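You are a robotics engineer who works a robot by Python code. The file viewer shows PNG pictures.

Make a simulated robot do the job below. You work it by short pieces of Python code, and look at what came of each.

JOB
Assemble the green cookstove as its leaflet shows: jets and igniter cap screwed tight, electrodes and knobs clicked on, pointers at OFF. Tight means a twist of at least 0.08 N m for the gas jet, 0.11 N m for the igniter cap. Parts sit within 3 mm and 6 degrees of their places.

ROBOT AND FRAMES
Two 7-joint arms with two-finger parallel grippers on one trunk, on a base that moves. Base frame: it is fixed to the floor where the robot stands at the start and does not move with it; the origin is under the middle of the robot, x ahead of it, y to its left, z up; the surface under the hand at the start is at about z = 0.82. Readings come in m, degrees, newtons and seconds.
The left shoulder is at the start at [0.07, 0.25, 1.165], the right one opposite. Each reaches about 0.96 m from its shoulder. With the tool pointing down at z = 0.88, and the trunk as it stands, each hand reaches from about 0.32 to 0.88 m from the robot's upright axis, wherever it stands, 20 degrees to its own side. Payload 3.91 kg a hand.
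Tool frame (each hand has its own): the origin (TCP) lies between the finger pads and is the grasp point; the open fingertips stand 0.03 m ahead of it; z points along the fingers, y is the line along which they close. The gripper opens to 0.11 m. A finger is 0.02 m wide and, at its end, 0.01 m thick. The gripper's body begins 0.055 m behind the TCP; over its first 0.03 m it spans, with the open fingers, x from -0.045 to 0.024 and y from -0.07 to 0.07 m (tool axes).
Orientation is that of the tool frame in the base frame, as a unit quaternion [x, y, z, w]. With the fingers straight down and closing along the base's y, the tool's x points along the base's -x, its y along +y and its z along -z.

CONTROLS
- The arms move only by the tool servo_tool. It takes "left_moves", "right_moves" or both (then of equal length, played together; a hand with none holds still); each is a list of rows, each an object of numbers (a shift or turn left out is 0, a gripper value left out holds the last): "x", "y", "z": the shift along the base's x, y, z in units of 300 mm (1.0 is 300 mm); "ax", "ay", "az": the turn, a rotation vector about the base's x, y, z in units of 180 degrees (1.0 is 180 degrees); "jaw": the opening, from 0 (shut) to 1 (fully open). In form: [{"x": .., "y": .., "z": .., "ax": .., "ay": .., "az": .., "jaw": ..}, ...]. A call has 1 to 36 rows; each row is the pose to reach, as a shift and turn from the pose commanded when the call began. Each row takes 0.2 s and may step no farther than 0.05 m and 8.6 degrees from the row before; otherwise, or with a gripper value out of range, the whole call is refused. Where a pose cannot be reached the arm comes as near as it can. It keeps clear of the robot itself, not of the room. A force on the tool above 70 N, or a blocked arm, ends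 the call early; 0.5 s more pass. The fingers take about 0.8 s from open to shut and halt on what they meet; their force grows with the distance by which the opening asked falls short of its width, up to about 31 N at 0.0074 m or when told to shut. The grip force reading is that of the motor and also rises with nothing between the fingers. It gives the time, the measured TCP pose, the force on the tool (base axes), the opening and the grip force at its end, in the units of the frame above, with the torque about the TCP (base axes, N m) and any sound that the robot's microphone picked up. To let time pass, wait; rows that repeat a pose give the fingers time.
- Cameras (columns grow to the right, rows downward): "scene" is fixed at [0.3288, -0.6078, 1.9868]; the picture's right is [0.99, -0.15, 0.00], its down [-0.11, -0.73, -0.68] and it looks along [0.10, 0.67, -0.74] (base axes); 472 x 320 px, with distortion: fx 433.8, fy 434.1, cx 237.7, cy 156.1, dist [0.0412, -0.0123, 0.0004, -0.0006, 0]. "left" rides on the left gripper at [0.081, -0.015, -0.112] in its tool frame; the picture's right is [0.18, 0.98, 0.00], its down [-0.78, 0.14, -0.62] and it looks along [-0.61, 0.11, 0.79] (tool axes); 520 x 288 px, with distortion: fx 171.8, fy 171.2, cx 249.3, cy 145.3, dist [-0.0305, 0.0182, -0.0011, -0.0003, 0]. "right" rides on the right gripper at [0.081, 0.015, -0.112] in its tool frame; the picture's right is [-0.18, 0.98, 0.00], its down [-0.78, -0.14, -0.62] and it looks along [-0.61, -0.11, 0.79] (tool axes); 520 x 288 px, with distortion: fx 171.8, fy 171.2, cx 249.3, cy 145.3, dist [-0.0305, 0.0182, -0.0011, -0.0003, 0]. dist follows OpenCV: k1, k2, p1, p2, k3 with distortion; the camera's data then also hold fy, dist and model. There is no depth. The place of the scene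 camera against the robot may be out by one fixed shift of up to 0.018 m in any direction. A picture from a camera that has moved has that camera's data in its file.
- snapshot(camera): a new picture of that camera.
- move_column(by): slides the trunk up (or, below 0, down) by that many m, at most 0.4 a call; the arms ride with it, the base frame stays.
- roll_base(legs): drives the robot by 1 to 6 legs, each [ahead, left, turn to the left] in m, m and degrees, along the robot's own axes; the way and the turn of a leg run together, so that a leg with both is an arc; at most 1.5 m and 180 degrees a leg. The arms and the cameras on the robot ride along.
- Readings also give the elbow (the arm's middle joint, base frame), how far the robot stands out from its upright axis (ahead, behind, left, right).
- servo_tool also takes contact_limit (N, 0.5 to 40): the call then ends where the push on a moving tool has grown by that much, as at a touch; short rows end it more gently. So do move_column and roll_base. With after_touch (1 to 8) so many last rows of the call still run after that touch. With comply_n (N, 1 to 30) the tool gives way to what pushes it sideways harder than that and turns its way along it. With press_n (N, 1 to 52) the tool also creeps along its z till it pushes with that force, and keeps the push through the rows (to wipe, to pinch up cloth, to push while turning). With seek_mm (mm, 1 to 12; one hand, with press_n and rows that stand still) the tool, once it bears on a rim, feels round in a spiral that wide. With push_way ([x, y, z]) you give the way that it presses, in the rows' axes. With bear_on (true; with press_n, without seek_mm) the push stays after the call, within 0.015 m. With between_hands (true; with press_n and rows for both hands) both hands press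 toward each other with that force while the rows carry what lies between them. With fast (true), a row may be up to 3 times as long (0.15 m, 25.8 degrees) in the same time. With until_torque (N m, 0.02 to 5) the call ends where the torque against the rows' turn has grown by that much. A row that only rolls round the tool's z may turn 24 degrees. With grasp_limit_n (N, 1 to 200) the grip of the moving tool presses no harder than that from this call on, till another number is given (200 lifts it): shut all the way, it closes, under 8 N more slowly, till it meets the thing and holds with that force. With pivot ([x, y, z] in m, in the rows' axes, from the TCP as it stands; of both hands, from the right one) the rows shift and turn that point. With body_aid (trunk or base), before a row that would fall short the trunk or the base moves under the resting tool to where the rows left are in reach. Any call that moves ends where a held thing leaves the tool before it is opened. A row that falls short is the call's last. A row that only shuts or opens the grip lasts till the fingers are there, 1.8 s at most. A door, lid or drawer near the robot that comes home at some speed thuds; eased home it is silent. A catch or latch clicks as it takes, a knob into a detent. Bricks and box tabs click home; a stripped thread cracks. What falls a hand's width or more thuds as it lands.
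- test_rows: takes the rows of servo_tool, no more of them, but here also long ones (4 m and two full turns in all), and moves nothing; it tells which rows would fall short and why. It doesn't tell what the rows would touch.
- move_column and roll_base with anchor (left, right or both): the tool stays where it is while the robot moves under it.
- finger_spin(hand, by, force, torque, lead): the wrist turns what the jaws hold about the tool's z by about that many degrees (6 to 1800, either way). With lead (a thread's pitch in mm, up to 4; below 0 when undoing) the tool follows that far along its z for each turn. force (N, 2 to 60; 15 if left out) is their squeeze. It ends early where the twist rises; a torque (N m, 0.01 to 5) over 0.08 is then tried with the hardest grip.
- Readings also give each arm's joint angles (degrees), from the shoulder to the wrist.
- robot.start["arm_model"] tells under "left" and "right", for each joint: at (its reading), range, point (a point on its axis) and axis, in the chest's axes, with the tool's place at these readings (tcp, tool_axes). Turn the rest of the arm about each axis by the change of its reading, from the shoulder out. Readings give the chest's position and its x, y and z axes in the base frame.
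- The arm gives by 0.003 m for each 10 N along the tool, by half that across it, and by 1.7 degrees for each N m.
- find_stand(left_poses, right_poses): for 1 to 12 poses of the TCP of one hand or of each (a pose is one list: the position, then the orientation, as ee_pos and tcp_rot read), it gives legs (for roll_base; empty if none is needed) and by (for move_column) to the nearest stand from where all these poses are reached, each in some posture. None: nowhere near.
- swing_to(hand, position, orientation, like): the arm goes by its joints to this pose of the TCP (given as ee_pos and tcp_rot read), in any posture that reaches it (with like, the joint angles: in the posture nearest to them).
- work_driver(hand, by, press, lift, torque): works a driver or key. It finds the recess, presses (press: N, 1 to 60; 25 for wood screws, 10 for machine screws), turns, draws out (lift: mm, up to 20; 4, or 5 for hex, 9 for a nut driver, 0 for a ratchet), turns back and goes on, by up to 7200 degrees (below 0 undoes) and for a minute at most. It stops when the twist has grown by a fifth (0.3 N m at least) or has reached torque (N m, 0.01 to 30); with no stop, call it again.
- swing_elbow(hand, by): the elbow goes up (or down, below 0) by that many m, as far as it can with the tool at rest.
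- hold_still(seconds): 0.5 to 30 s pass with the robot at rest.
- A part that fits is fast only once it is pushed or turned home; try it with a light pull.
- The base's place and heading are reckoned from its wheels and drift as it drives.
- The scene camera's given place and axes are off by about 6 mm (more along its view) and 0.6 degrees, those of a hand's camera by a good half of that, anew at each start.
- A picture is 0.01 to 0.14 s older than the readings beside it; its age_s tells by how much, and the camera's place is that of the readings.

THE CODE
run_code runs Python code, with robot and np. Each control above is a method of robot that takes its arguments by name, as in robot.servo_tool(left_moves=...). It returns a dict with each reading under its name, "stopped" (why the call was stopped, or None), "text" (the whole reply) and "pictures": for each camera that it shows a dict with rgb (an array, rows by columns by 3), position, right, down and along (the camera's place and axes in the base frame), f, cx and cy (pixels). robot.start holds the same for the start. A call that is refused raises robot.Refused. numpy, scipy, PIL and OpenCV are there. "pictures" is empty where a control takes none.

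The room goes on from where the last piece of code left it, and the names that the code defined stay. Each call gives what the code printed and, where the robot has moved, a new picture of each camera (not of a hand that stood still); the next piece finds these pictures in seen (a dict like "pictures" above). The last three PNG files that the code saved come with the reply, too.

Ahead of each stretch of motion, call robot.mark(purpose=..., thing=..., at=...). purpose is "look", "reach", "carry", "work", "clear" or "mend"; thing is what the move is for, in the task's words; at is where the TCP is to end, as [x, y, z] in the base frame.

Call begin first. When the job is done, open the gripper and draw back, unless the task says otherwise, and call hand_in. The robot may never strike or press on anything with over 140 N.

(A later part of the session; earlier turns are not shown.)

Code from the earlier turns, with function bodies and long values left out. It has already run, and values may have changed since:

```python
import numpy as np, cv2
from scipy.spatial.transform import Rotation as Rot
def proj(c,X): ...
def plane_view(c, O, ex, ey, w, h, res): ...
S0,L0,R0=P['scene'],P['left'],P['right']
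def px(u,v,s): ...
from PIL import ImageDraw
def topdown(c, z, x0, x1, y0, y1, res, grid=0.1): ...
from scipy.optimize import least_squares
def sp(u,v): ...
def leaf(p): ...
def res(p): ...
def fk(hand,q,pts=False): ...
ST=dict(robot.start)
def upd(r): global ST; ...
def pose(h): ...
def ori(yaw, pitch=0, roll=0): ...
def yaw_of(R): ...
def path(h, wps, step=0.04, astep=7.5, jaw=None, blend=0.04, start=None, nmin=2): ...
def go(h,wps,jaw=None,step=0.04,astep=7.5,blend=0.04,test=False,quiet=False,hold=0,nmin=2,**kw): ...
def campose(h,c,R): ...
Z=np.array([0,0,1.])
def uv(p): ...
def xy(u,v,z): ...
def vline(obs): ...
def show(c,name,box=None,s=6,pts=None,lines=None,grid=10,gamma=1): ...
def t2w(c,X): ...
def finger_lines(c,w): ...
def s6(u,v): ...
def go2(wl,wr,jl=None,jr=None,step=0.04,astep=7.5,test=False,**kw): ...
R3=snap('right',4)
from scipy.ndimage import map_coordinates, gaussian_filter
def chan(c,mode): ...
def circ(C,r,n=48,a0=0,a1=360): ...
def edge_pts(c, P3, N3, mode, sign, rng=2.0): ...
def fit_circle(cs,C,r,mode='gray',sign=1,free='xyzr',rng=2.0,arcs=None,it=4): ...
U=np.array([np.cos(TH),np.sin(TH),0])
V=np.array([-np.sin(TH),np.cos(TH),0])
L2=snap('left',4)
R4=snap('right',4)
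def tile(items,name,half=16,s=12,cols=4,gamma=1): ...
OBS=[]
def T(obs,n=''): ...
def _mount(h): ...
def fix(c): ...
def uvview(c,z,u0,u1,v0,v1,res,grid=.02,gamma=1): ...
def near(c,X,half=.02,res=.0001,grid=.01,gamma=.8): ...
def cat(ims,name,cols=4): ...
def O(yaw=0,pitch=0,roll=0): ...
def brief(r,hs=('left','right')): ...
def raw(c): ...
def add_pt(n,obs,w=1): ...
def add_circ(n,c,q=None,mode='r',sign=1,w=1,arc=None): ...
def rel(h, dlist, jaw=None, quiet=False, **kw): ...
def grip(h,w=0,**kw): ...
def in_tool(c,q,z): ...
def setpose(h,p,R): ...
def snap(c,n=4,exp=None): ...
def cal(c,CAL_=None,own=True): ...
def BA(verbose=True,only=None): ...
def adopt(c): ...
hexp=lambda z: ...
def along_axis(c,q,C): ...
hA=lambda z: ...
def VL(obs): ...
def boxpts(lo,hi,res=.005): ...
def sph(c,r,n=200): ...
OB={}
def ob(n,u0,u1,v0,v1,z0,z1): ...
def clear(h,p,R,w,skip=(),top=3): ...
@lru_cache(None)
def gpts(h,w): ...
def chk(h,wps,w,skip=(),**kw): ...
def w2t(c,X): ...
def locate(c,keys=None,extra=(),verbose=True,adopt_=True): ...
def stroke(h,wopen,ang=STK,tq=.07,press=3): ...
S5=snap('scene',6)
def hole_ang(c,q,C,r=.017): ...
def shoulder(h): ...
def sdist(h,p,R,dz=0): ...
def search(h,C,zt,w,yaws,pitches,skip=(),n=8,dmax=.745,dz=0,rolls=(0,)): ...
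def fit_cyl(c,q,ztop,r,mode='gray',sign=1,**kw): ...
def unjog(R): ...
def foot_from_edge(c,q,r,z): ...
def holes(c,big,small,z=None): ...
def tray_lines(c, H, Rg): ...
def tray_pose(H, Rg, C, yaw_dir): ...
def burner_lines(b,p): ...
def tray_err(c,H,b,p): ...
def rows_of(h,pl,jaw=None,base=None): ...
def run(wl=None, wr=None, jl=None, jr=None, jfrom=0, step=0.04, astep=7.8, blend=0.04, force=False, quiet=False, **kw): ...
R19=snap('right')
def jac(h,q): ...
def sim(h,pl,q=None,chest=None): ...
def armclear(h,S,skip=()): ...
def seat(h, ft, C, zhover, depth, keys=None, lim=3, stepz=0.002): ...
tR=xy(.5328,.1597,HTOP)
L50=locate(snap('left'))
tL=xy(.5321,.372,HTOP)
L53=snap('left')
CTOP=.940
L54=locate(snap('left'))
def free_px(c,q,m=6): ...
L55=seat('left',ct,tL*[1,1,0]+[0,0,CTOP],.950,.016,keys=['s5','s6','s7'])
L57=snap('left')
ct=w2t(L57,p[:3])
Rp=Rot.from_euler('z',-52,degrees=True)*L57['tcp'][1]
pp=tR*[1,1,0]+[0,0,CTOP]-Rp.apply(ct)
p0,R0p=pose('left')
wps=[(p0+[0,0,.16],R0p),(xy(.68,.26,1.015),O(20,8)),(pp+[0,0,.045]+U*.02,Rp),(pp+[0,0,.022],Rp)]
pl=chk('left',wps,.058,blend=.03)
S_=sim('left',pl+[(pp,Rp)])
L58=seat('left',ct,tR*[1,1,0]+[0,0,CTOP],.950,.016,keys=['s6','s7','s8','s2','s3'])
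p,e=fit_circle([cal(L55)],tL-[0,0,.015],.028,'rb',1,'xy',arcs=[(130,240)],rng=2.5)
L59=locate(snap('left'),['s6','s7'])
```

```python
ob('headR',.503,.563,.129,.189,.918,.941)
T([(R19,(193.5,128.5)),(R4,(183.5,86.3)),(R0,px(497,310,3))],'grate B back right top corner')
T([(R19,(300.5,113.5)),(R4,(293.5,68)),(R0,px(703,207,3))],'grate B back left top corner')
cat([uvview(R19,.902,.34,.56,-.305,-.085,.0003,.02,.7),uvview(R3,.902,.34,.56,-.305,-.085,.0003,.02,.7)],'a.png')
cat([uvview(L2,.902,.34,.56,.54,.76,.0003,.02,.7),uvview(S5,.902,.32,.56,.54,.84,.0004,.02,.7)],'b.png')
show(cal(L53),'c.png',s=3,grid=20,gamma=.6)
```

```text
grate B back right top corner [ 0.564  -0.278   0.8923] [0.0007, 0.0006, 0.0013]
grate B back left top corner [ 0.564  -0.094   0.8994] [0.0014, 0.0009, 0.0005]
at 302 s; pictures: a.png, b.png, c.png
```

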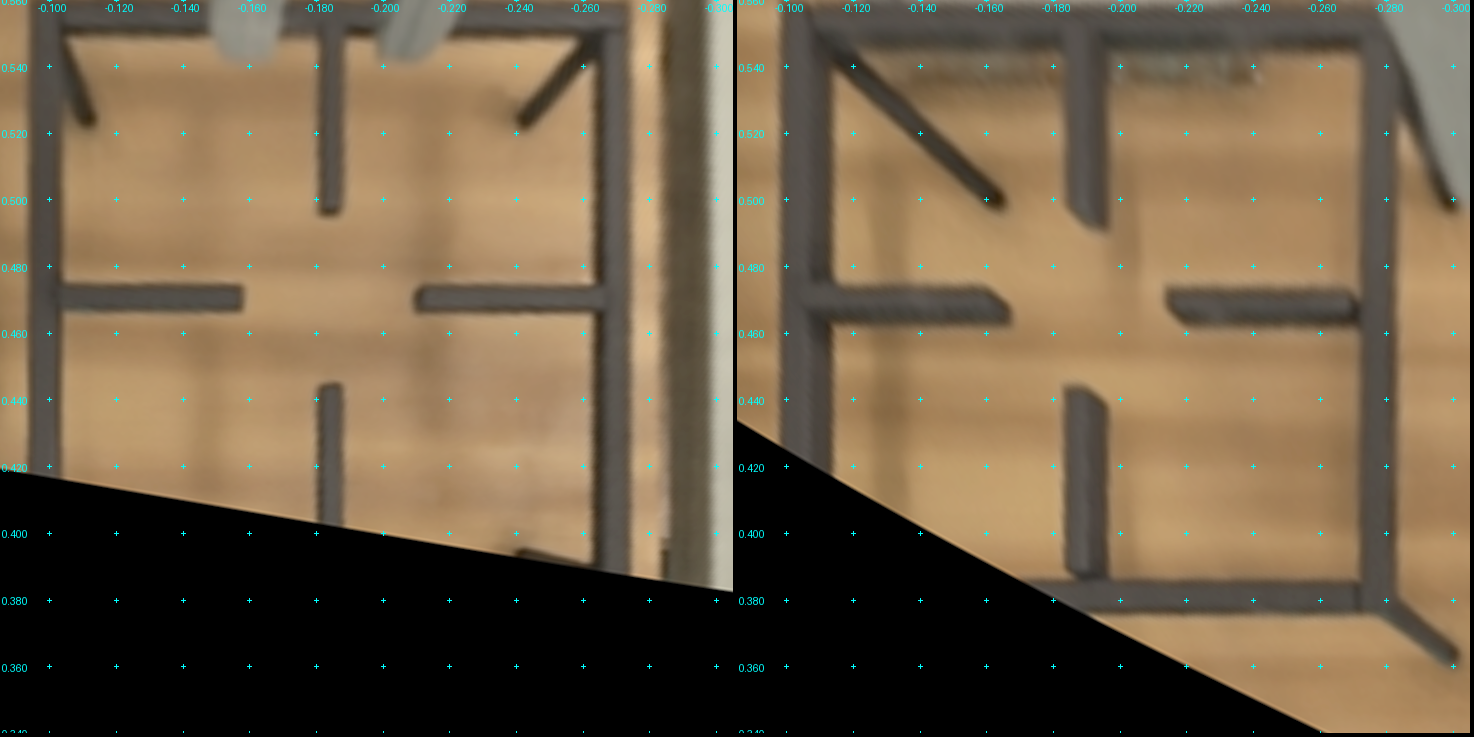

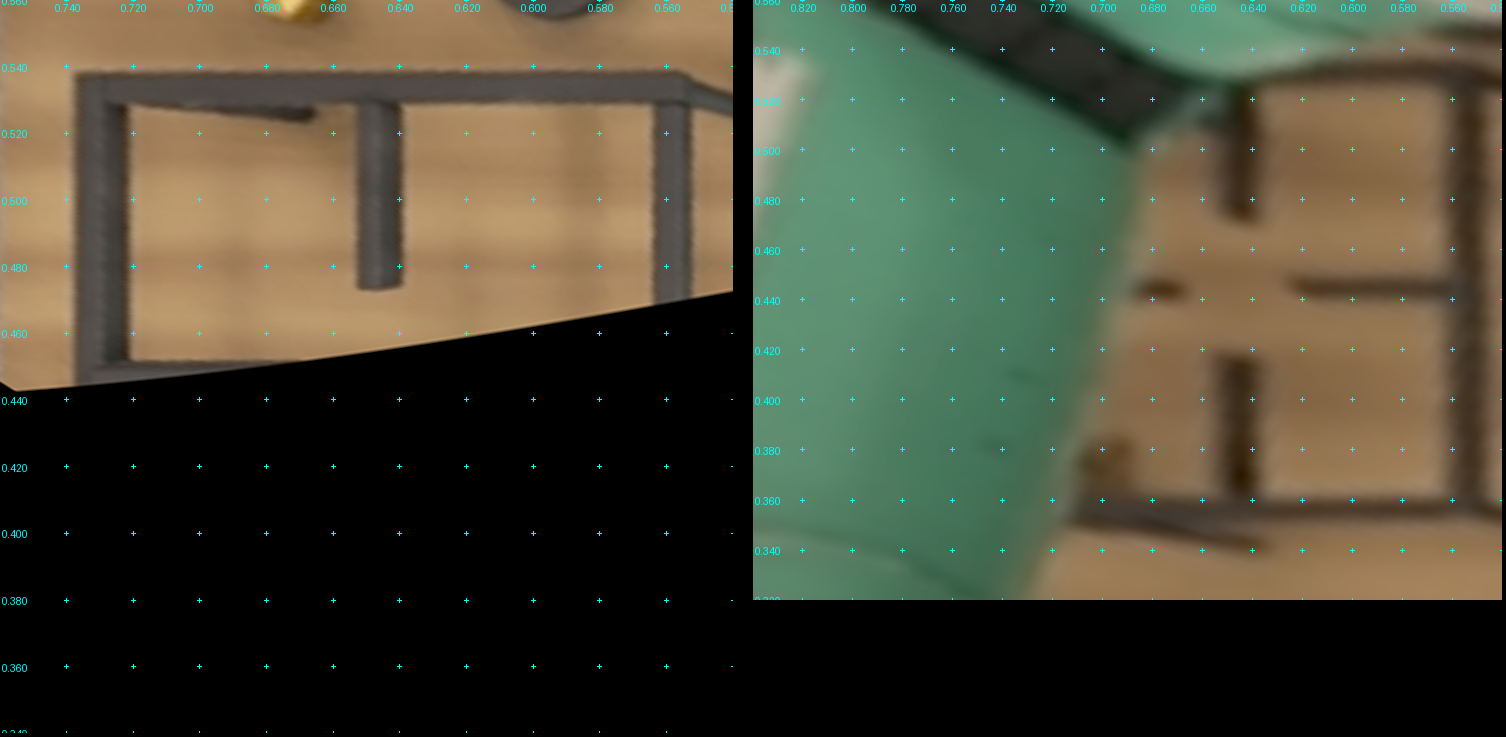

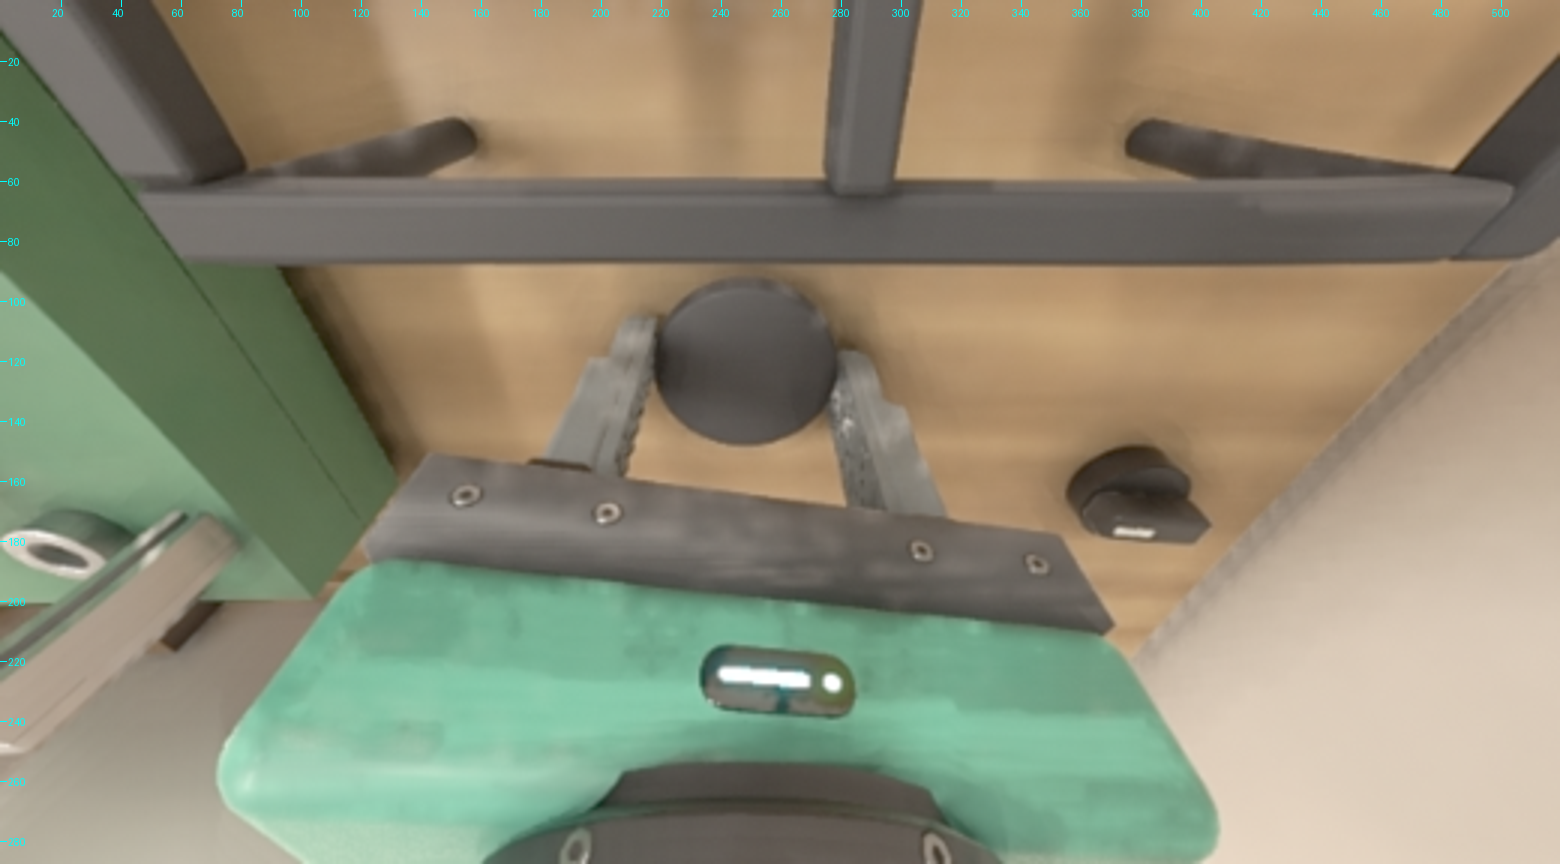

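```python
ob('grateA',.355,.539,.555,.739,.8,.898);ob('grateB',.378,.563,-.277,-.093,.8,.898);ob('batt',.35,.40,.76,.82,.8,.885)
gA=xy(.447,.647,.897);gB=xy(.4705,-.185,.897)
gl=gA-U*.043+[0,0,.019];gr=gB-U*.043+[0,0,.019]
p0,R0p=pose('left')
wl=[(p0+[0,0,.05],R0p),(xy(.44,.56,1.015),O(0,2)),(gl+[0,0,.09],O(0)),(gl+[0,0,.045],O(0))]
wr=[(gr+[0,0,.09],O(0)),(gr+[0,0,.045],O(0))]
pl=chk('left',wl,.074,skip=('headR','tubeR'));S_=sim('left',pl+[(gl,O(0))]);print(S_[-1][0].round(0),uv(S_[-1][1][3]),armclear('left',S_))
pr=chk('right',wr,.03);S_=sim('right',pr+[(gr,O(0))]);print(S_[-1][0].round(0),uv(S_[-1][1][3]),armclear('right',S_))
robot.mark(purpose='clear',thing='burner cap',at=(p0+[0,0,.05]).tolist())
r=grip('left',.074,quiet=True)
robot.mark(purpose='reach',thing='grate',at=gl.tolist())
r=run(wl,wr,jl=.028,jr=.028,jfrom=3)
L60=snap('left');R20=snap('right')
show(L60,'l.png',s=3,grid=20,gamma=.7);show(R20,'r.png',s=3,grid=20,gamma=.7)
```

```text
17 rows; min clearance [(0.03, 'tips', 'grateA', 16), (0.0408, 'tips', 'headL', 5), (0.0417, 'tips', 'headL', 6)]
[ 74. 109. -86. 131.  87. -78.  22.] [0.0611 0.766  1.181 ] [(0.011, 'elbow', 'wallL', 11), (0.013, 'elbow', 'wallL', 10)]
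5 rows; min clearance [(0.03, 'tips', 'grateB', 4), (0.0441, 'tips', 'grateB', 3), (0.072, 'tips', 'grateB', 2)]
[  86.   80.  -95.  144.  -98.   85. -116.] [ 0.2548 -0.5097  1.1375] [(0.16, 'fore', 'grateB', 5), (0.202, 'fore', 'grateB', 4)]
Traceback (most recent call last):
  File "code102", line 13, in <module>
    r=run(wl,wr,jl=.028,jr=.028,jfrom=3)
  File "code82", line 24, in run
    if 'every row is in reach' not in t and not force: raise RuntimeError(t)
                                                       ^^^^^^^^^^^^^^^^^^^^^
RuntimeError: right hand would fall short: row 12, 13, 14, 15, 16, 17 (row 12: joint 4 at its end (1 is at the shoulder); short by 0.008 m and 0.0 degrees; the last pose is in reach with the trunk moved by -0.1 m; with body_aid the robot looks for a place from which the rows are in reach)
at 303 s; pictures: scene, left
```

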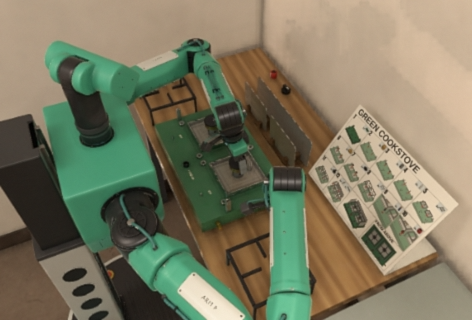

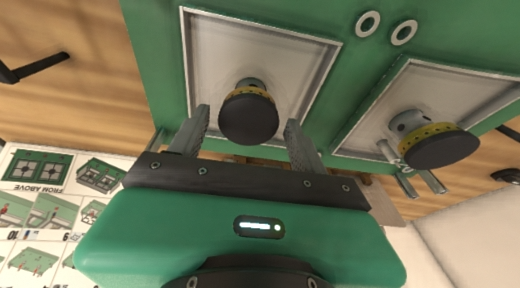

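```python
robot.mark(purpose='reach',thing='grate',at=gl.tolist())
r=upd(robot.move_column(by=.18));brief(r)
wl=[(xy(.42,.58,1.04),O(0,1)),(gl+[0,0,.045],O(0))]
wr=[(gr+[0,0,.09],O(0)),(gr+[0,0,.045],O(0))]
pl=chk('left',wl,.074);S_=sim('left',pl+[(gl,O(0))]);print(S_[-1][0].round(0),uv(S_[-1][1][3]),armclear('left',S_))
pr=chk('right',wr,.03);S_=sim('right',pr+[(gr,O(0))]);print(S_[-1][0].round(0),uv(S_[-1][1][3]),armclear('right',S_))
```

```text
t 305.5 stopped: None
left uvz [0.5284 0.1592 1.1443] yaw 0.2 z [ 0.141  0.001 -0.99 ] F [ 0.5 -0.9  0.5] T [-0.01  0.   -0.02] w 0.0743 0.0 
   q [84.0, 23.4, -82.7, 123.6, 79.8, -98.4, 98.7] elb [0.538 0.525 1.286] out 0.456
right uvz [ 0.5002 -0.17    1.2188] yaw 0.0 z [ 0.001  0.004 -1.   ] F [ 0.9 -1.5 -0.9] T [ 0.    0.   -0.03] w 0.0162 0.1 
   q [100.0, 70.9, -84.8, 133.2, -77.7, 98.3, -116.6] elb [ 0.313 -0.488  1.353] out 0.456
15 rows; min clearance [(0.03, 'tips', 'grateA', 14), (0.0433, 'tips', 'grateA', 13), (0.073, 'tips', 'grateA', 12)]
[  60.   96. -102.  120.   69.  -53.   31.] [0.1447 0.7796 1.3352] [(0.012, 'elbow', 'wallL', 9), (0.012, 'elbow', 'wallL', 10)]
8 rows; min clearance [(0.03, 'tips', 'grateB', 7), (0.0474, 'tips', 'grateB', 6), (0.0853, 'tips', 'grateB', 5)]
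[  67.   72. -109.  133. -125.   67. -110.] [ 0.296  -0.4941  1.2625] [(0.174, 'fore', 'grateB', 8), (0.216, 'fore', 'grateB', 7)]
at 306 s; pictures: scene, right, left
```

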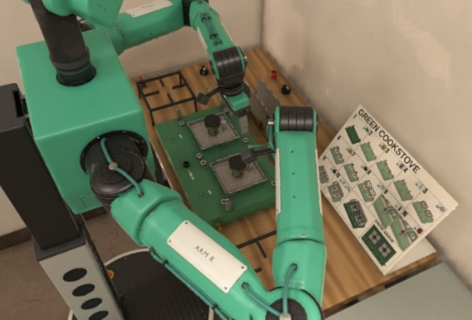

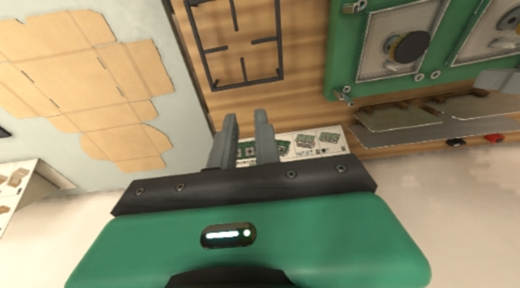

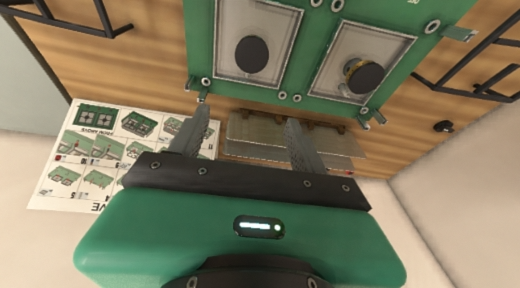

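```python
L61=snap('left')
r=upd(robot.swing_elbow(hand='left',by=-.09));brief(r,('left',))
pl=chk('left',wl,.074);S_=sim('left',pl+[(gl,O(0))]);print(S_[-1][0].round(0),uv(S_[-1][1][3]),armclear('left',S_))
r=run(wl,wr,jl=.028,jr=.028)
L60=snap('left');R20=snap('right')
show(L60,'l.png',s=3,grid=20,gamma=.7);show(R20,'r.png',s=3,grid=20,gamma=.7)
```

```text
t 306.5 stopped: None
left uvz [0.5281 0.1591 1.1448] yaw 0.2 z [ 0.141 -0.001 -0.99 ] F [-0.5 -0.5  0.5] T [ 0.03 -0.02 -0.02] w 0.0743 0.0 
   q [70.1, 20.2, -69.1, 123.5, 72.4, -112.2, 95.1] elb [0.527 0.506 1.204] out 0.443
15 rows; min clearance [(0.03, 'tips', 'grateA', 14), (0.0433, 'tips', 'grateA', 13), (0.073, 'tips', 'grateA', 12)]
[ 35.  96. -79. 120.  70. -50.  32.] [0.1562 0.7794 1.3477] [(0.012, 'elbow', 'wallL', 9), (0.013, 'elbow', 'wallL', 10)]
t 310.6 stopped: None
left uvz [0.4031 0.6462 0.9604] yaw -0.3 z [ 0.004  0.001 -1.   ] F [-0.6 -0.   0.3] T [0.03 0.01 0.03] w 0.028 0.1 
   q [58.9, 100.0, -95.2, 124.5, 72.0, -57.6, 29.2] elb [0.123 0.778 1.354] out 0.717
right uvz [ 0.4265 -0.1859  0.9623] yaw 0.0 z [ 0.     0.002 -1.   ] F [-0.1  0.4 -0.4] T [ 0.03 -0.03  0.  ] w 0.0285 0.1 
   q [68.1, 75.7, -103.5, 136.9, -120.4, 71.2, -113.0] elb [ 0.274 -0.498  1.282] out 0.717
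  > left joints allow a turn about the tool's z of: [200.0, -140.0]
  > right joints allow a turn about the tool's z of: [290.0, -60.0]
at 311 s; pictures: scene, right, left, l.png, r.png
```

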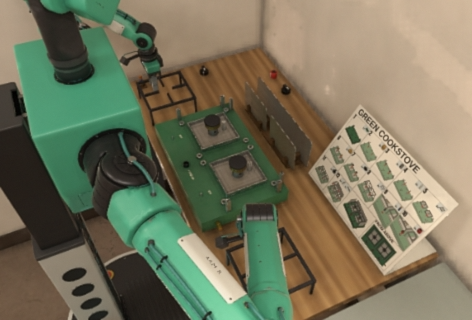

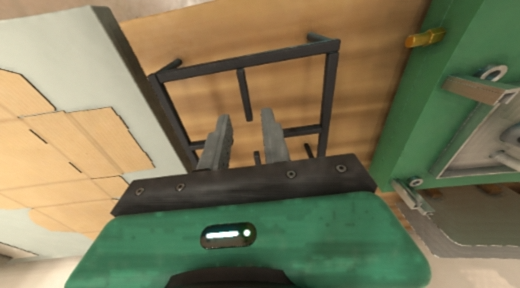

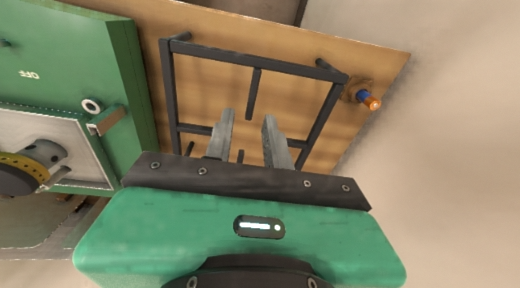

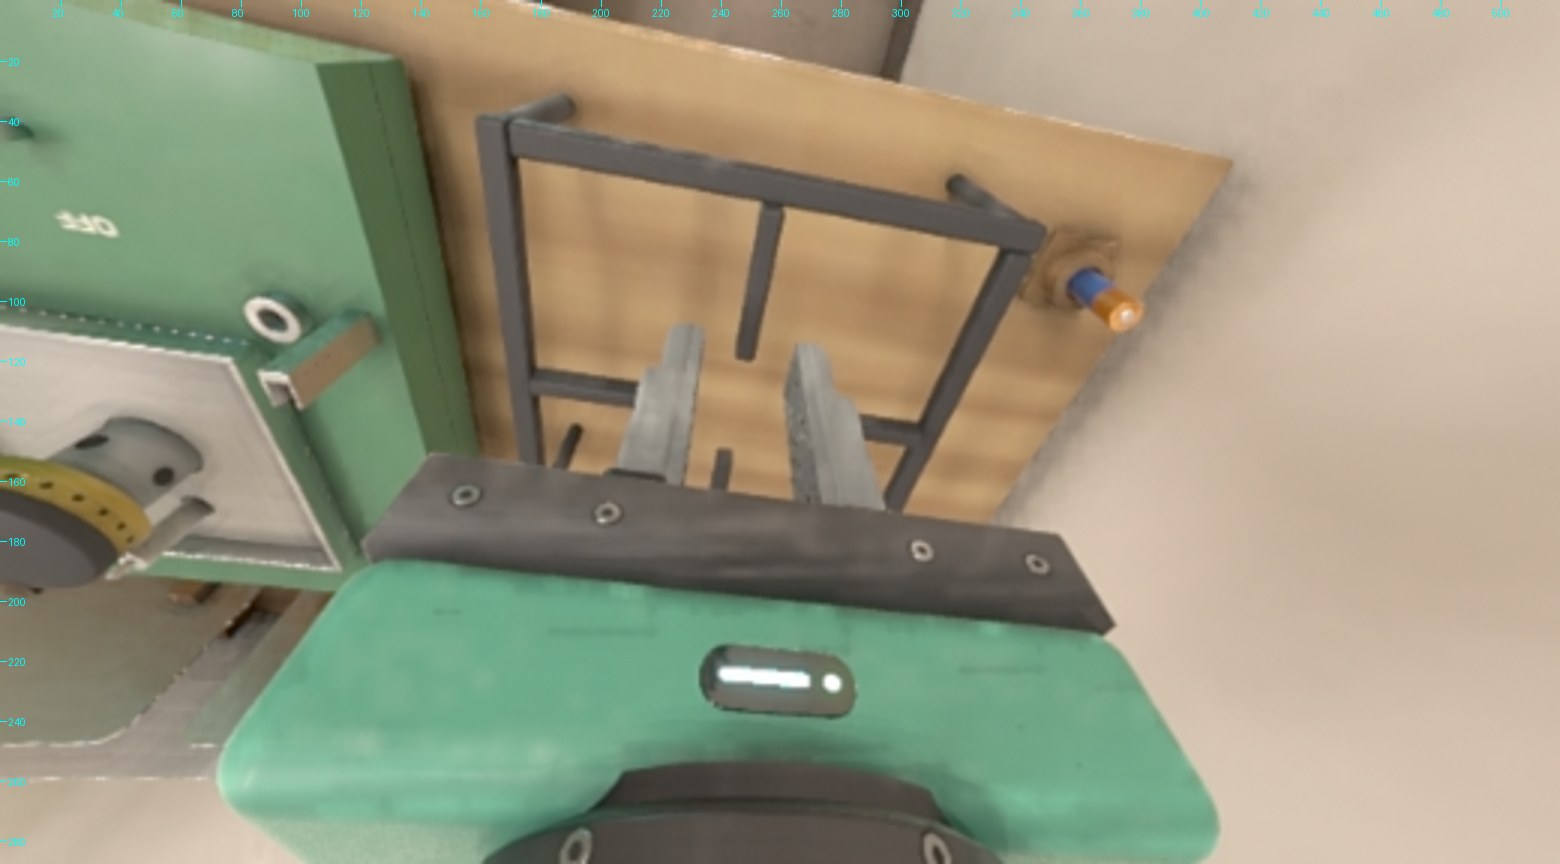

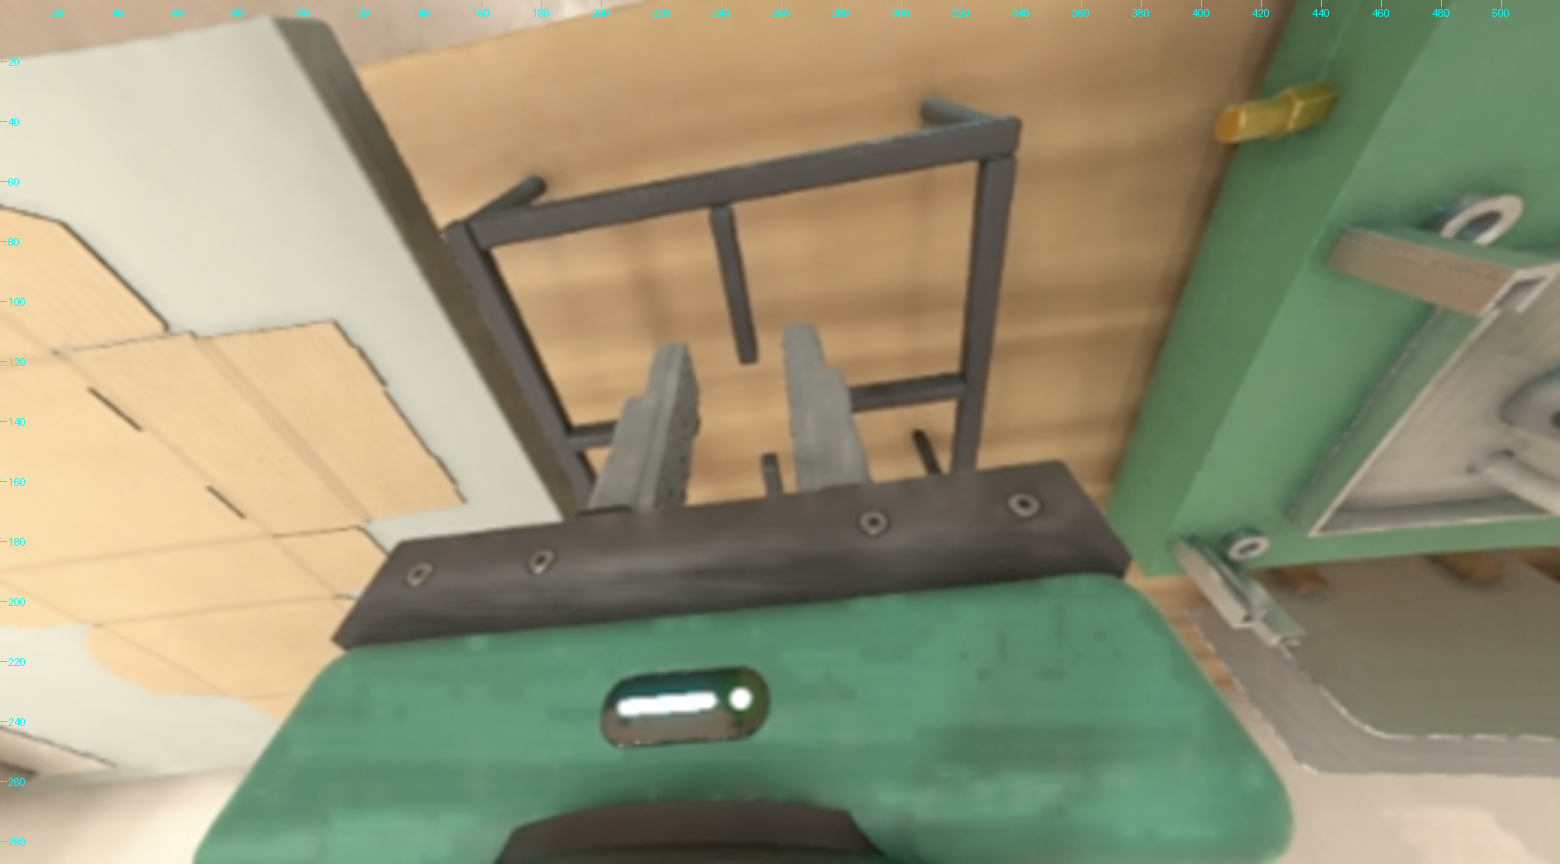

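```python
L61=snap('left');R21=snap('right');S30=snap('scene')
show(L61,'a.png',s=3,grid=20);show(R21,'b.png',s=3,grid=20);show(S30,'c.png',s=3,grid=20)
brief(ST)
```

```text
t 310.6 stopped: None
left uvz [0.4045 0.6472 0.9603] yaw -0.4 z [ 0.005  0.001 -1.   ] F [-0.6 -0.   0.3] T [0.03 0.01 0.03] w 0.028 0.1 
   q [58.9, 100.0, -95.2, 124.5, 72.0, -57.6, 29.2] elb [0.123 0.778 1.354] out 0.717
right uvz [ 0.4271 -0.1865  0.9615] yaw 0.1 z [-0.002  0.001 -1.   ] F [-0.1  0.4 -0.4] T [ 0.03 -0.03  0.  ] w 0.0285 0.1 
   q [68.1, 75.7, -103.5, 136.9, -120.4, 71.2, -113.0] elb [ 0.274 -0.498  1.282] out 0.717
  > left joints allow a turn about the tool's z of: [200.0, -140.0]
  > right joints allow a turn about the tool's z of: [290.0, -60.0]
at 311 s; pictures: a.png, b.png, c.png
```

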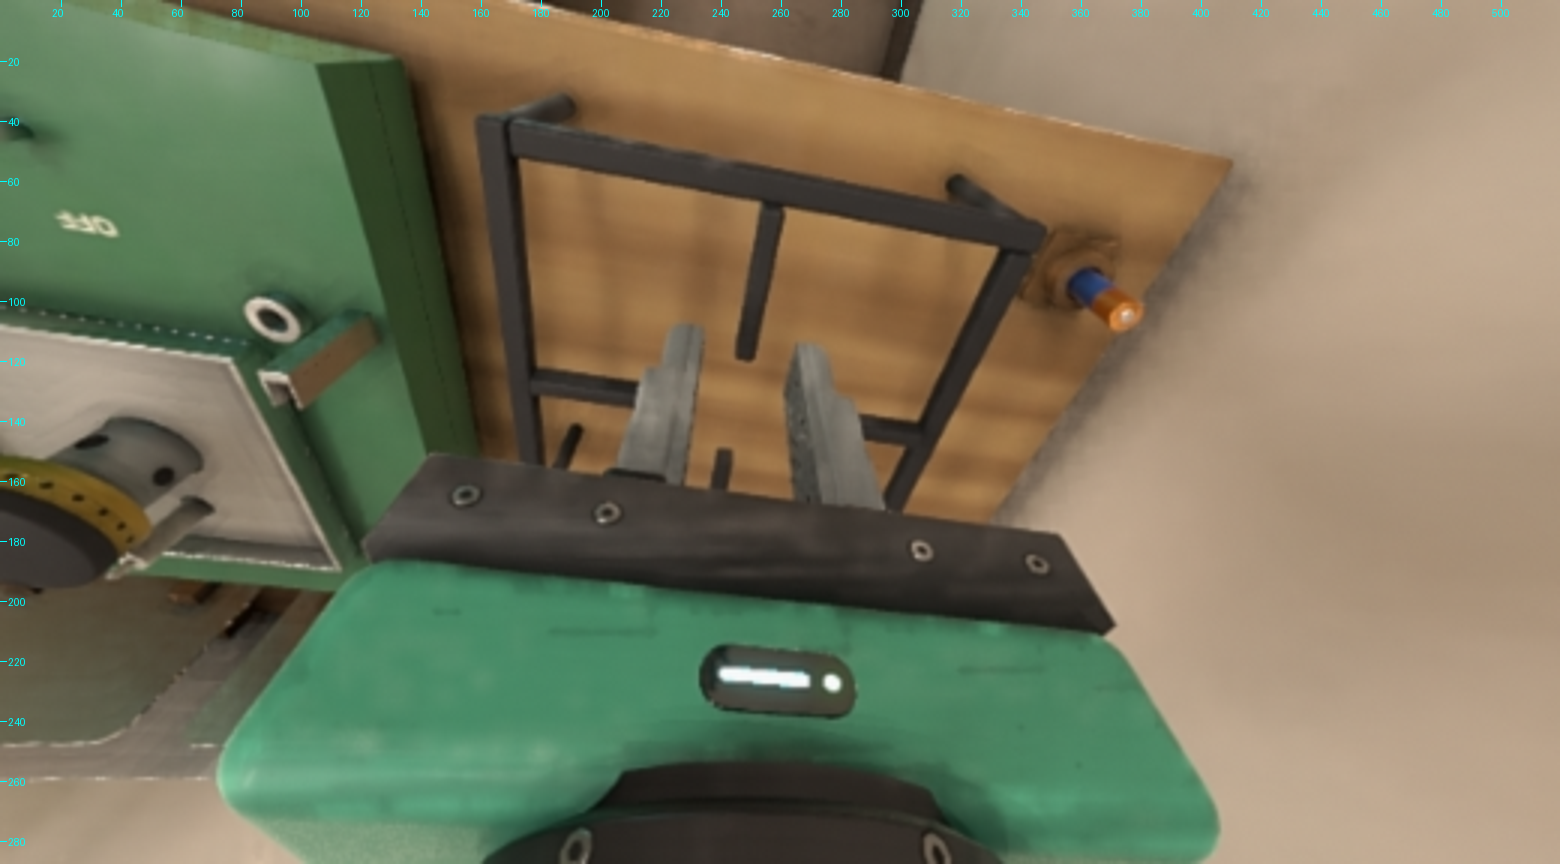

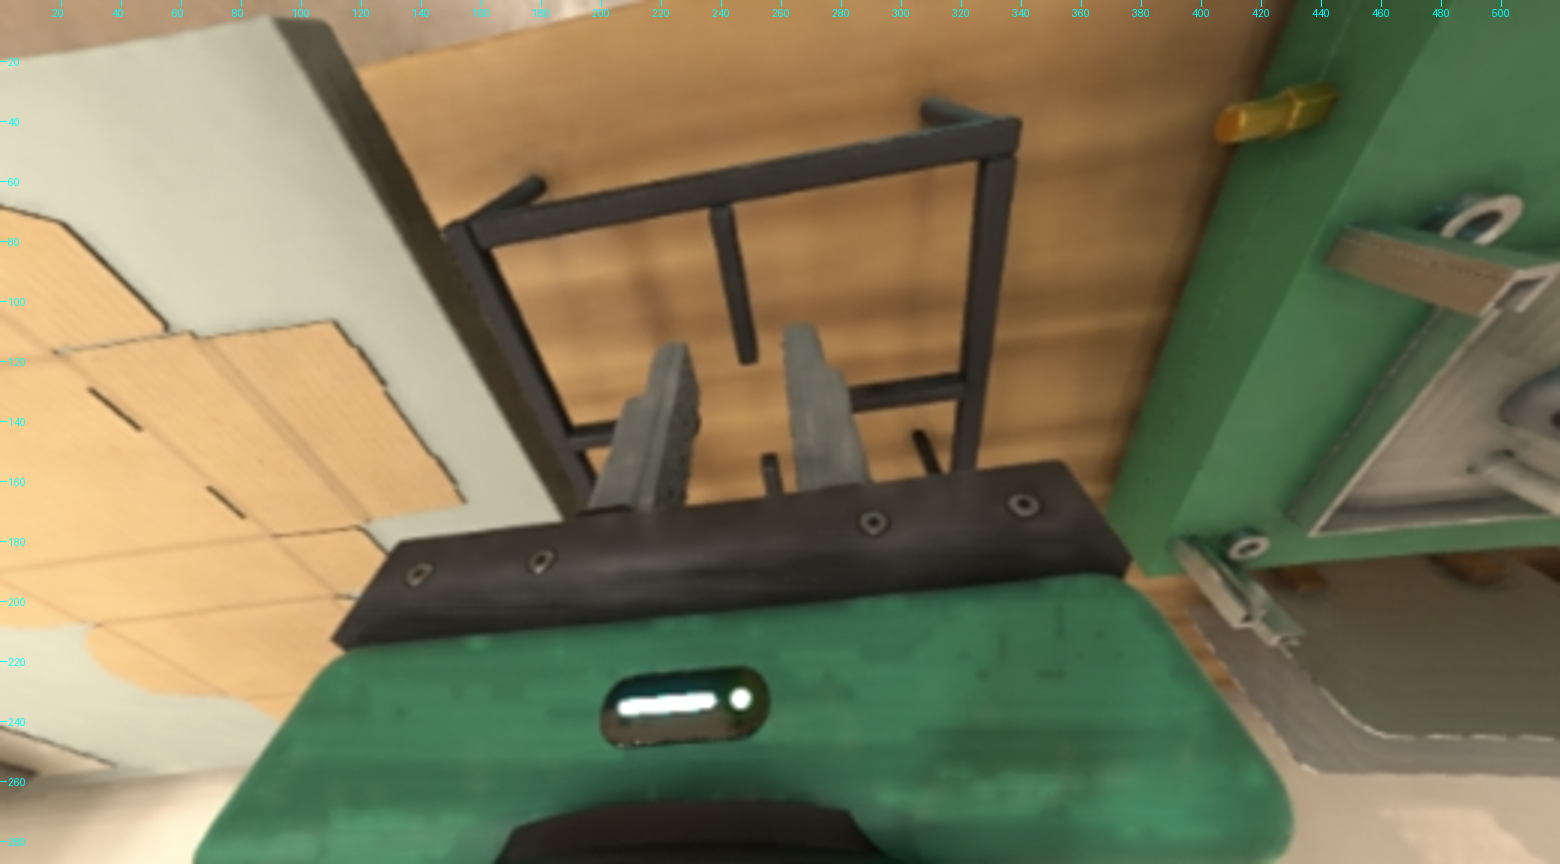

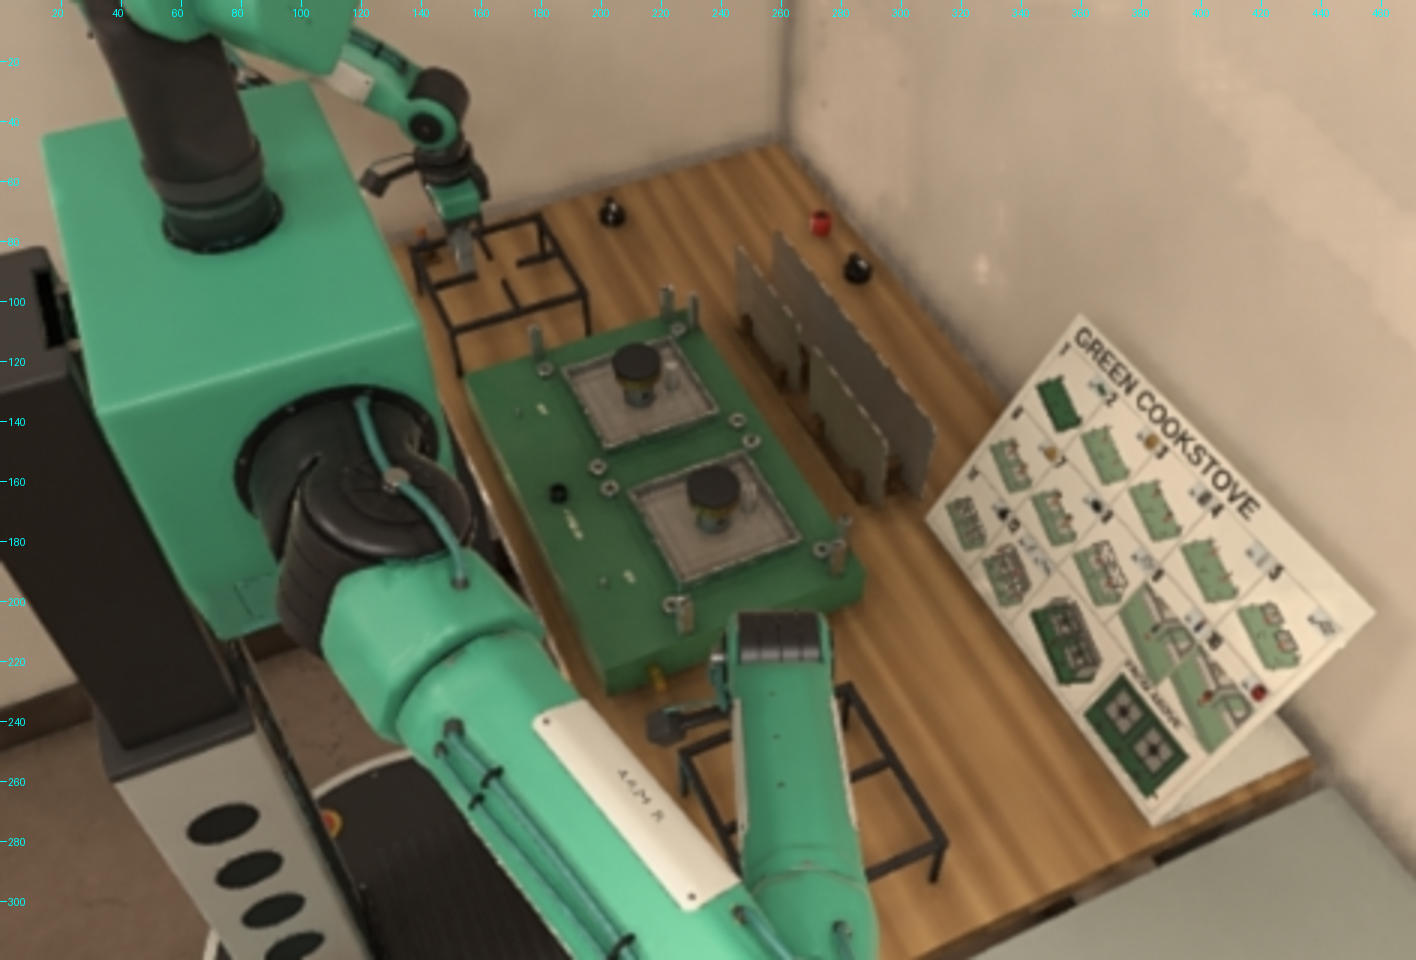

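```python
L61=locate(L61);R21=locate(R21)
a=uvview(L61,.897,.34,.50,.54,.76,.0002,.01,.7);b=uvview(R21,.897,.365,.525,-.295,-.075,.0002,.01,.7)
a.save('a.png');b.save('b.png')
```

```text
located ['s2', 's5'] shift mm [0.4 0.2 0.6] res 1.2899999999999998
located ['s4', 's8'] shift mm [0.4 0.3 0.4] res 0.18
at 311 s; pictures: a.png, b.png
```

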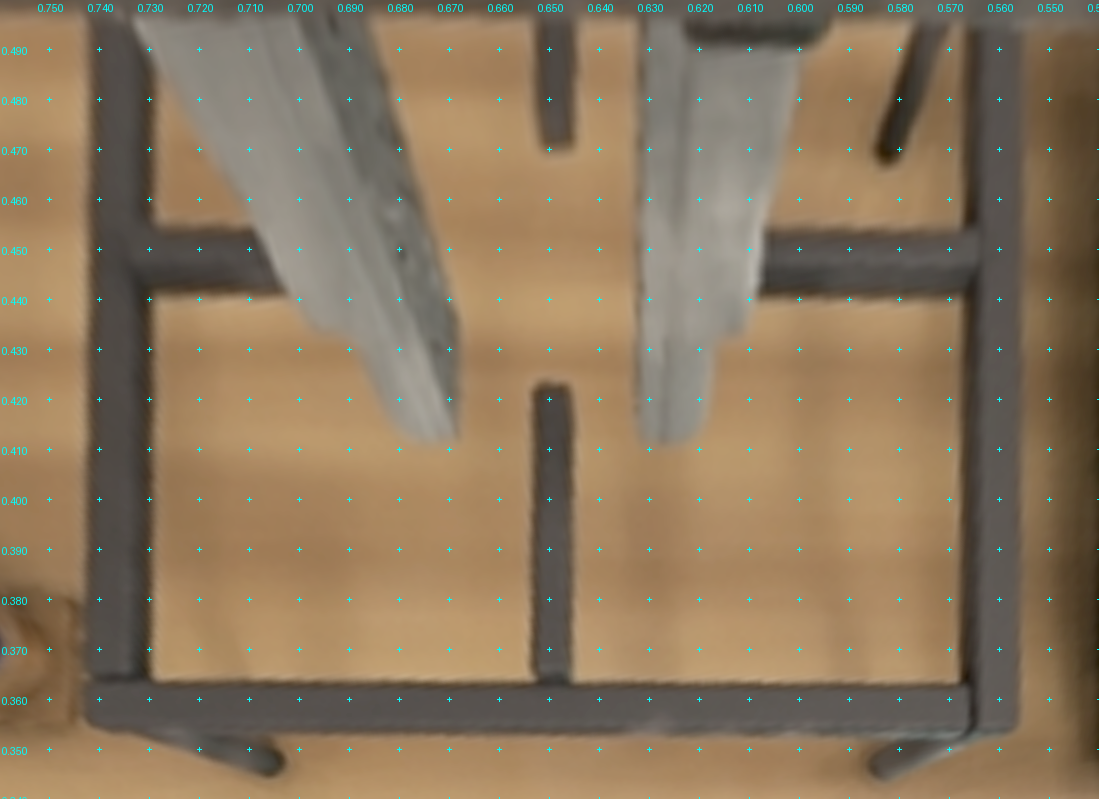

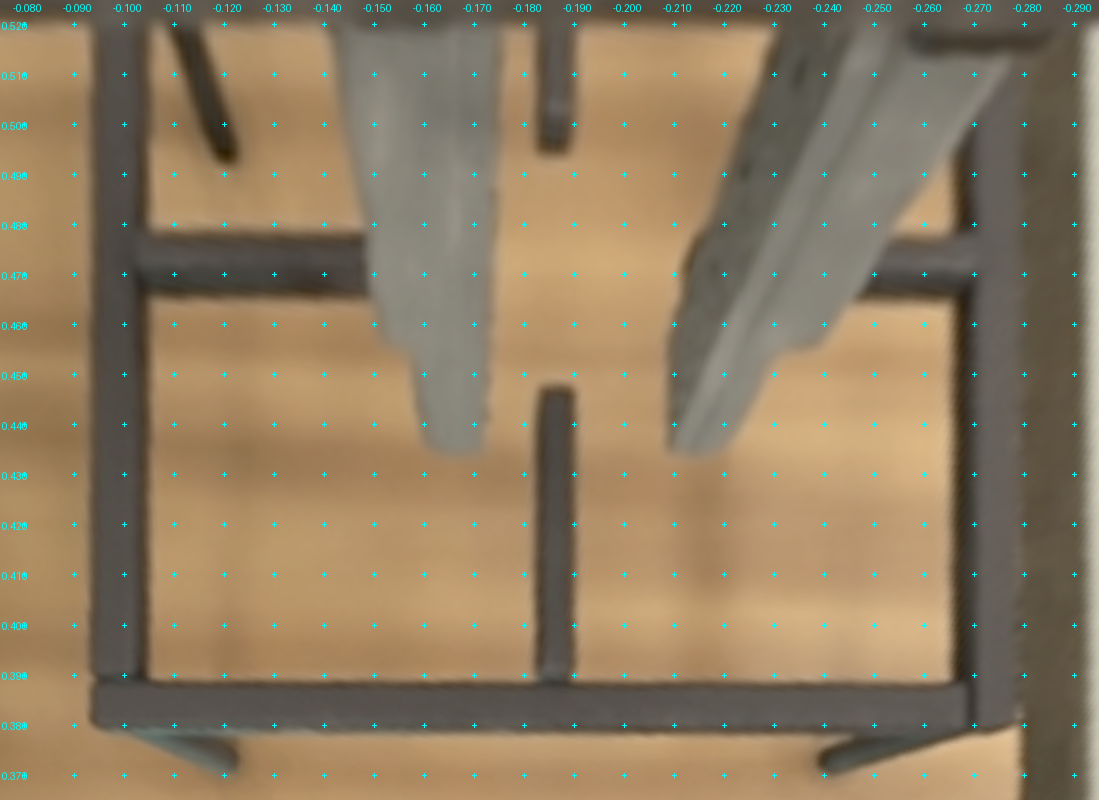

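```python
OBS[:]=[o for o in OBS if not(o[1] is raw(L61) and o[0]=='s2')]
L61=locate(L61,keys=[])
import cv2
RT=Rot.from_matrix(np.c_[U,V,Z])
def gprims(sh):
    a,b,h,r0,rl,H,b2=sh;P=[]
    for k in range(4):
        Rk=Rot.from_euler('z',90*k,degrees=True)
        P.append(('box',Rk.apply([-a,-a-b/2,-h/2]),Rk.apply([-a,a+b/2,-h/2]),Rk.apply([b/2,0,0]),np.array([0,0,h/2])))
        P.append(('box',Rk.apply([-a,0,-h/2]),Rk.apply([-r0,0,-h/2]),Rk.apply([0,b2/2,0]),np.array([0,0,h/2])))
        P.append(('cyl',Rk.apply([-a,-a,-h]),Rk.apply([-a,-a,-H]),rl))
    return P
def gsil(c,p,R,sh):
    # silhouette samples in the grate's frame: points, outward directions, primitive index
    o=R.inv().apply(c['position']-p);X=[];N=[];I=[];hull=[]
    for i,q in enumerate(gprims(sh)):
        A,B=q[1],q[2];d=(B-A)/np.linalg.norm(B-A);L=np.linalg.norm(B-A)
        vw=(A-o)-((A-o)@d)*d;n=np.cross(d,vw);n/=np.linalg.norm(n)
        ts=np.linspace(.06,.94,30 if L>.1 else 12)
        if q[0]=='box':
            cs=[s*q[3]+t*q[4] for s in(-1,1) for t in(-1,1)];ang=[(x@n)/((vw+x)@vw) for x in cs]
            for x,s in((cs[np.argmax(ang)],1),(cs[np.argmin(ang)],-1)):
                for t in ts: X.append(A+(B-A)*t+x);N.append(n*s);I.append(i)
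            hull.append(np.array([E+x for E in(A,B) for x in cs]))
        else:
            for s in(1,-1):
                for t in ts: X.append(A+(B-A)*t+n*s*q[3]);N.append(n*s);I.append(i)
            w=-vw/np.linalg.norm(vw)
            for t in np.radians([-50,-25,0,25,50]): e=w*np.cos(t)+n*np.sin(t);X.append(B+e*q[3]);N.append(e);I.append(i)
            hull.append(np.array([E+q[3]*np.array([np.cos(t),np.sin(t),0]) for E in(A,B) for t in np.arange(12)*np.pi/6]))
    return np.array(X),np.array(N),np.array(I),hull
def gmask(c):
    # pixels hidden by the gripper
    m=np.zeros((288,520),np.uint8);h=c['hand']
    poly={'left':[(140,148),(355,175),(374,207),(410,270),(410,288),(70,288),(70,255),(119,180)],'right':[(131,178),(356,151),(379,186),(434,265),(434,288),(60,288),(108,211)]}[h]
    cv2.fillPoly(m,[np.array(poly,np.int32)],1)
    for s in(-1,1):
        w=c['w']/2;Pn=np.array([[x,s*y,z] for x,y,z in [(.011,w,.034),(-.011,w,.034),(.011,w+.011,.034),(-.011,w+.011,.034),(.013,w+.021,.012),(-.013,w+.021,.012),(.016,w,-.055),(-.016,w,-.055),(.016,w+.028,-.055),(-.016,w+.028,-.055)]])
        cv2.fillConvexPoly(m,cv2.convexHull(proj(c,t2w(c,Pn)).round().astype(np.int32)),1)
    return cv2.dilate(m,np.ones((5,5),np.uint8))
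def gfit(cs,p,R,sh,free=(0,1,2,3,4,5),fsh=(),rng=(3,2,1.5,1.2),hand=False,verbose=True,prior=None):
    # hand=True: p,R are given in the tool's frame
    sh=np.array(sh,float);p=np.array(p,float)
    W=(lambda c,p,R:(t2w(c,p),c['tcp'][1]*R)) if hand else (lambda c,p,R:(p,R))
    for rg in rng:
        E=[]
        for c in cs:
            pw,Rw=W(c,p,R);X,N,I,hull=gsil(c,pw,Rw,sh);Xw=pw+Rw.apply(X);q=proj(c,Xw)
            # image normal: across the projected edge
            vw=Xw-c['position'];tg=np.cross(Rw.apply(N),vw);tg/=np.linalg.norm(tg,axis=1)[:,None]
            ax=np.array([(g[2]-g[1])/np.linalg.norm(g[2]-g[1]) for g in gprims(sh)])[I];end=np.abs(np.einsum('ij,ij->i',Rw.apply(N),vw/np.linalg.norm(vw,axis=1)[:,None]))>.1
            t3=np.where(end[:,None],np.cross(N,[0,0,1]),ax)
            t=proj(c,Xw+Rw.apply(t3)*1e-3)-q;n=np.c_[t[:,1],-t[:,0]];n/=np.linalg.norm(n,axis=1)[:,None]+1e-9
            n*=np.sign(((proj(c,Xw+Rw.apply(N)*1e-3)-q)*n).sum(1))[:,None]
            ok=(q[:,0]>4)&(q[:,0]<515)&(q[:,1]>4)&(q[:,1]<283);qi=q.round().astype(int).clip(0,[519,287]);ok&=gmask(c)[qi[:,1],qi[:,0]]==0
            for j,Hh in enumerate(hull):
                hh=cv2.convexHull(proj(c,pw+Rw.apply(Hh)).astype(np.float32))
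                for k in np.where(ok&(I!=j))[0]:
                    if cv2.pointPolygonTest(hh,tuple(map(float,q[k]+n[k])),True)>-1.5: ok[k]=False
            img=np.asarray(c['rgb'],float)[...,1];s=np.arange(-rg-.5,rg+.51,.1);Y=q[:,None]+s[None,:,None]*n[:,None]
            pr=map_coordinates(img,[Y[...,1],Y[...,0]],order=3,mode='nearest');g=pr[:,10:]-pr[:,:-10];k=g.argmax(1);w=g.max(1)
            ok&=(k>0)&(k<g.shape[1]-1)&(w>8);E.append((q+s[5:-5][k][:,None]*n,n,ok*np.minimum(w/25,1)))
        def ap(x):
            d=np.zeros(6);d[list(free)]=x[:len(free)];s2=sh.copy();s2[list(fsh)]+=x[len(free):]
            return p+R.apply(d[:3]),R*Rot.from_rotvec(d[3:]),s2
        def res(x):
            p2,R2,s2=ap(x);out=[]
            for c,(e,n,w) in zip(cs,E):
                pw,Rw=W(c,p2,R2);out.append((((proj(c,pw+Rw.apply(gsil(c,pw,Rw,s2)[0]))-e)*n).sum(1)*w)[w>0])
            return np.concatenate(out)
        o=least_squares(res,np.zeros(len(free)+len(fsh)),loss='soft_l1',f_scale=.25,x_scale=1e-3,diff_step=None);p,R,sh=ap(o.x)
    if verbose:
        cov=np.linalg.pinv(o.jac.T@o.jac)*np.mean(o.fun**2)
        print('n',len(o.fun),'rms %.2f'%np.sqrt(np.mean(o.fun**2)),'sd',(np.sqrt(np.diag(cov))*1000).round(2))
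    return p,R,sh,E
SH0=[.088,.008,.008,.024,.0035,.08,.008]
pA,RA,shA,EA=gfit([L61],xy(.447,.649,.897),RT,SH0,free=(0,1,2,5),fsh=(1,2,4,5,6))
print(uv(pA),(RT.inv()*RA).as_rotvec(degrees=True).round(2),shA)
pB,RB,shB,EB=gfit([R21],xy(.472,-.186,.897),RT,SH0,free=(0,1,2,5),fsh=(1,2,4,5,6))
print(uv(pB),(RT.inv()*RB).as_rotvec(degrees=True).round(2),shB)
def gshow(c,E,name,box=(130,10,400,190),s=5):
    im=show(c,None,box,s,gamma=.7);d=ImageDraw.Draw(im);e,n,w=E
    for q in e[w>0]: x,y=(q[0]-box[0]+.5)*s-.5,(q[1]-box[1]+.5)*s-.5;d.ellipse([x-1.5,y-1.5,x+1.5,y+1.5],fill=(255,0,255))
    im.save(name)
gshow(L61,EA[0],'a.png');gshow(R21,EB[0],'b.png')
```

```text
located [] shift mm [ 0.1 -0.1  0.2] res 0.03
n 181 rms 0.24 sd [0.04 0.05 0.23 0.64 0.15 0.45 0.1  0.6  0.15]
[0.4463 0.6492 0.8979] [0.   0.   0.17] [0.088  0.0097 0.0065 0.024  0.0041 0.0802 0.0078]
n 163 rms 0.24 sd [0.04 0.05 0.31 0.61 0.16 0.53 0.09 0.7  0.16]
[ 0.4719 -0.1861  0.8981] [ 0.    0.   -0.16] [0.088  0.0092 0.008  0.024  0.0042 0.0806 0.0075]
at 311 s; pictures: a.png, b.png
```

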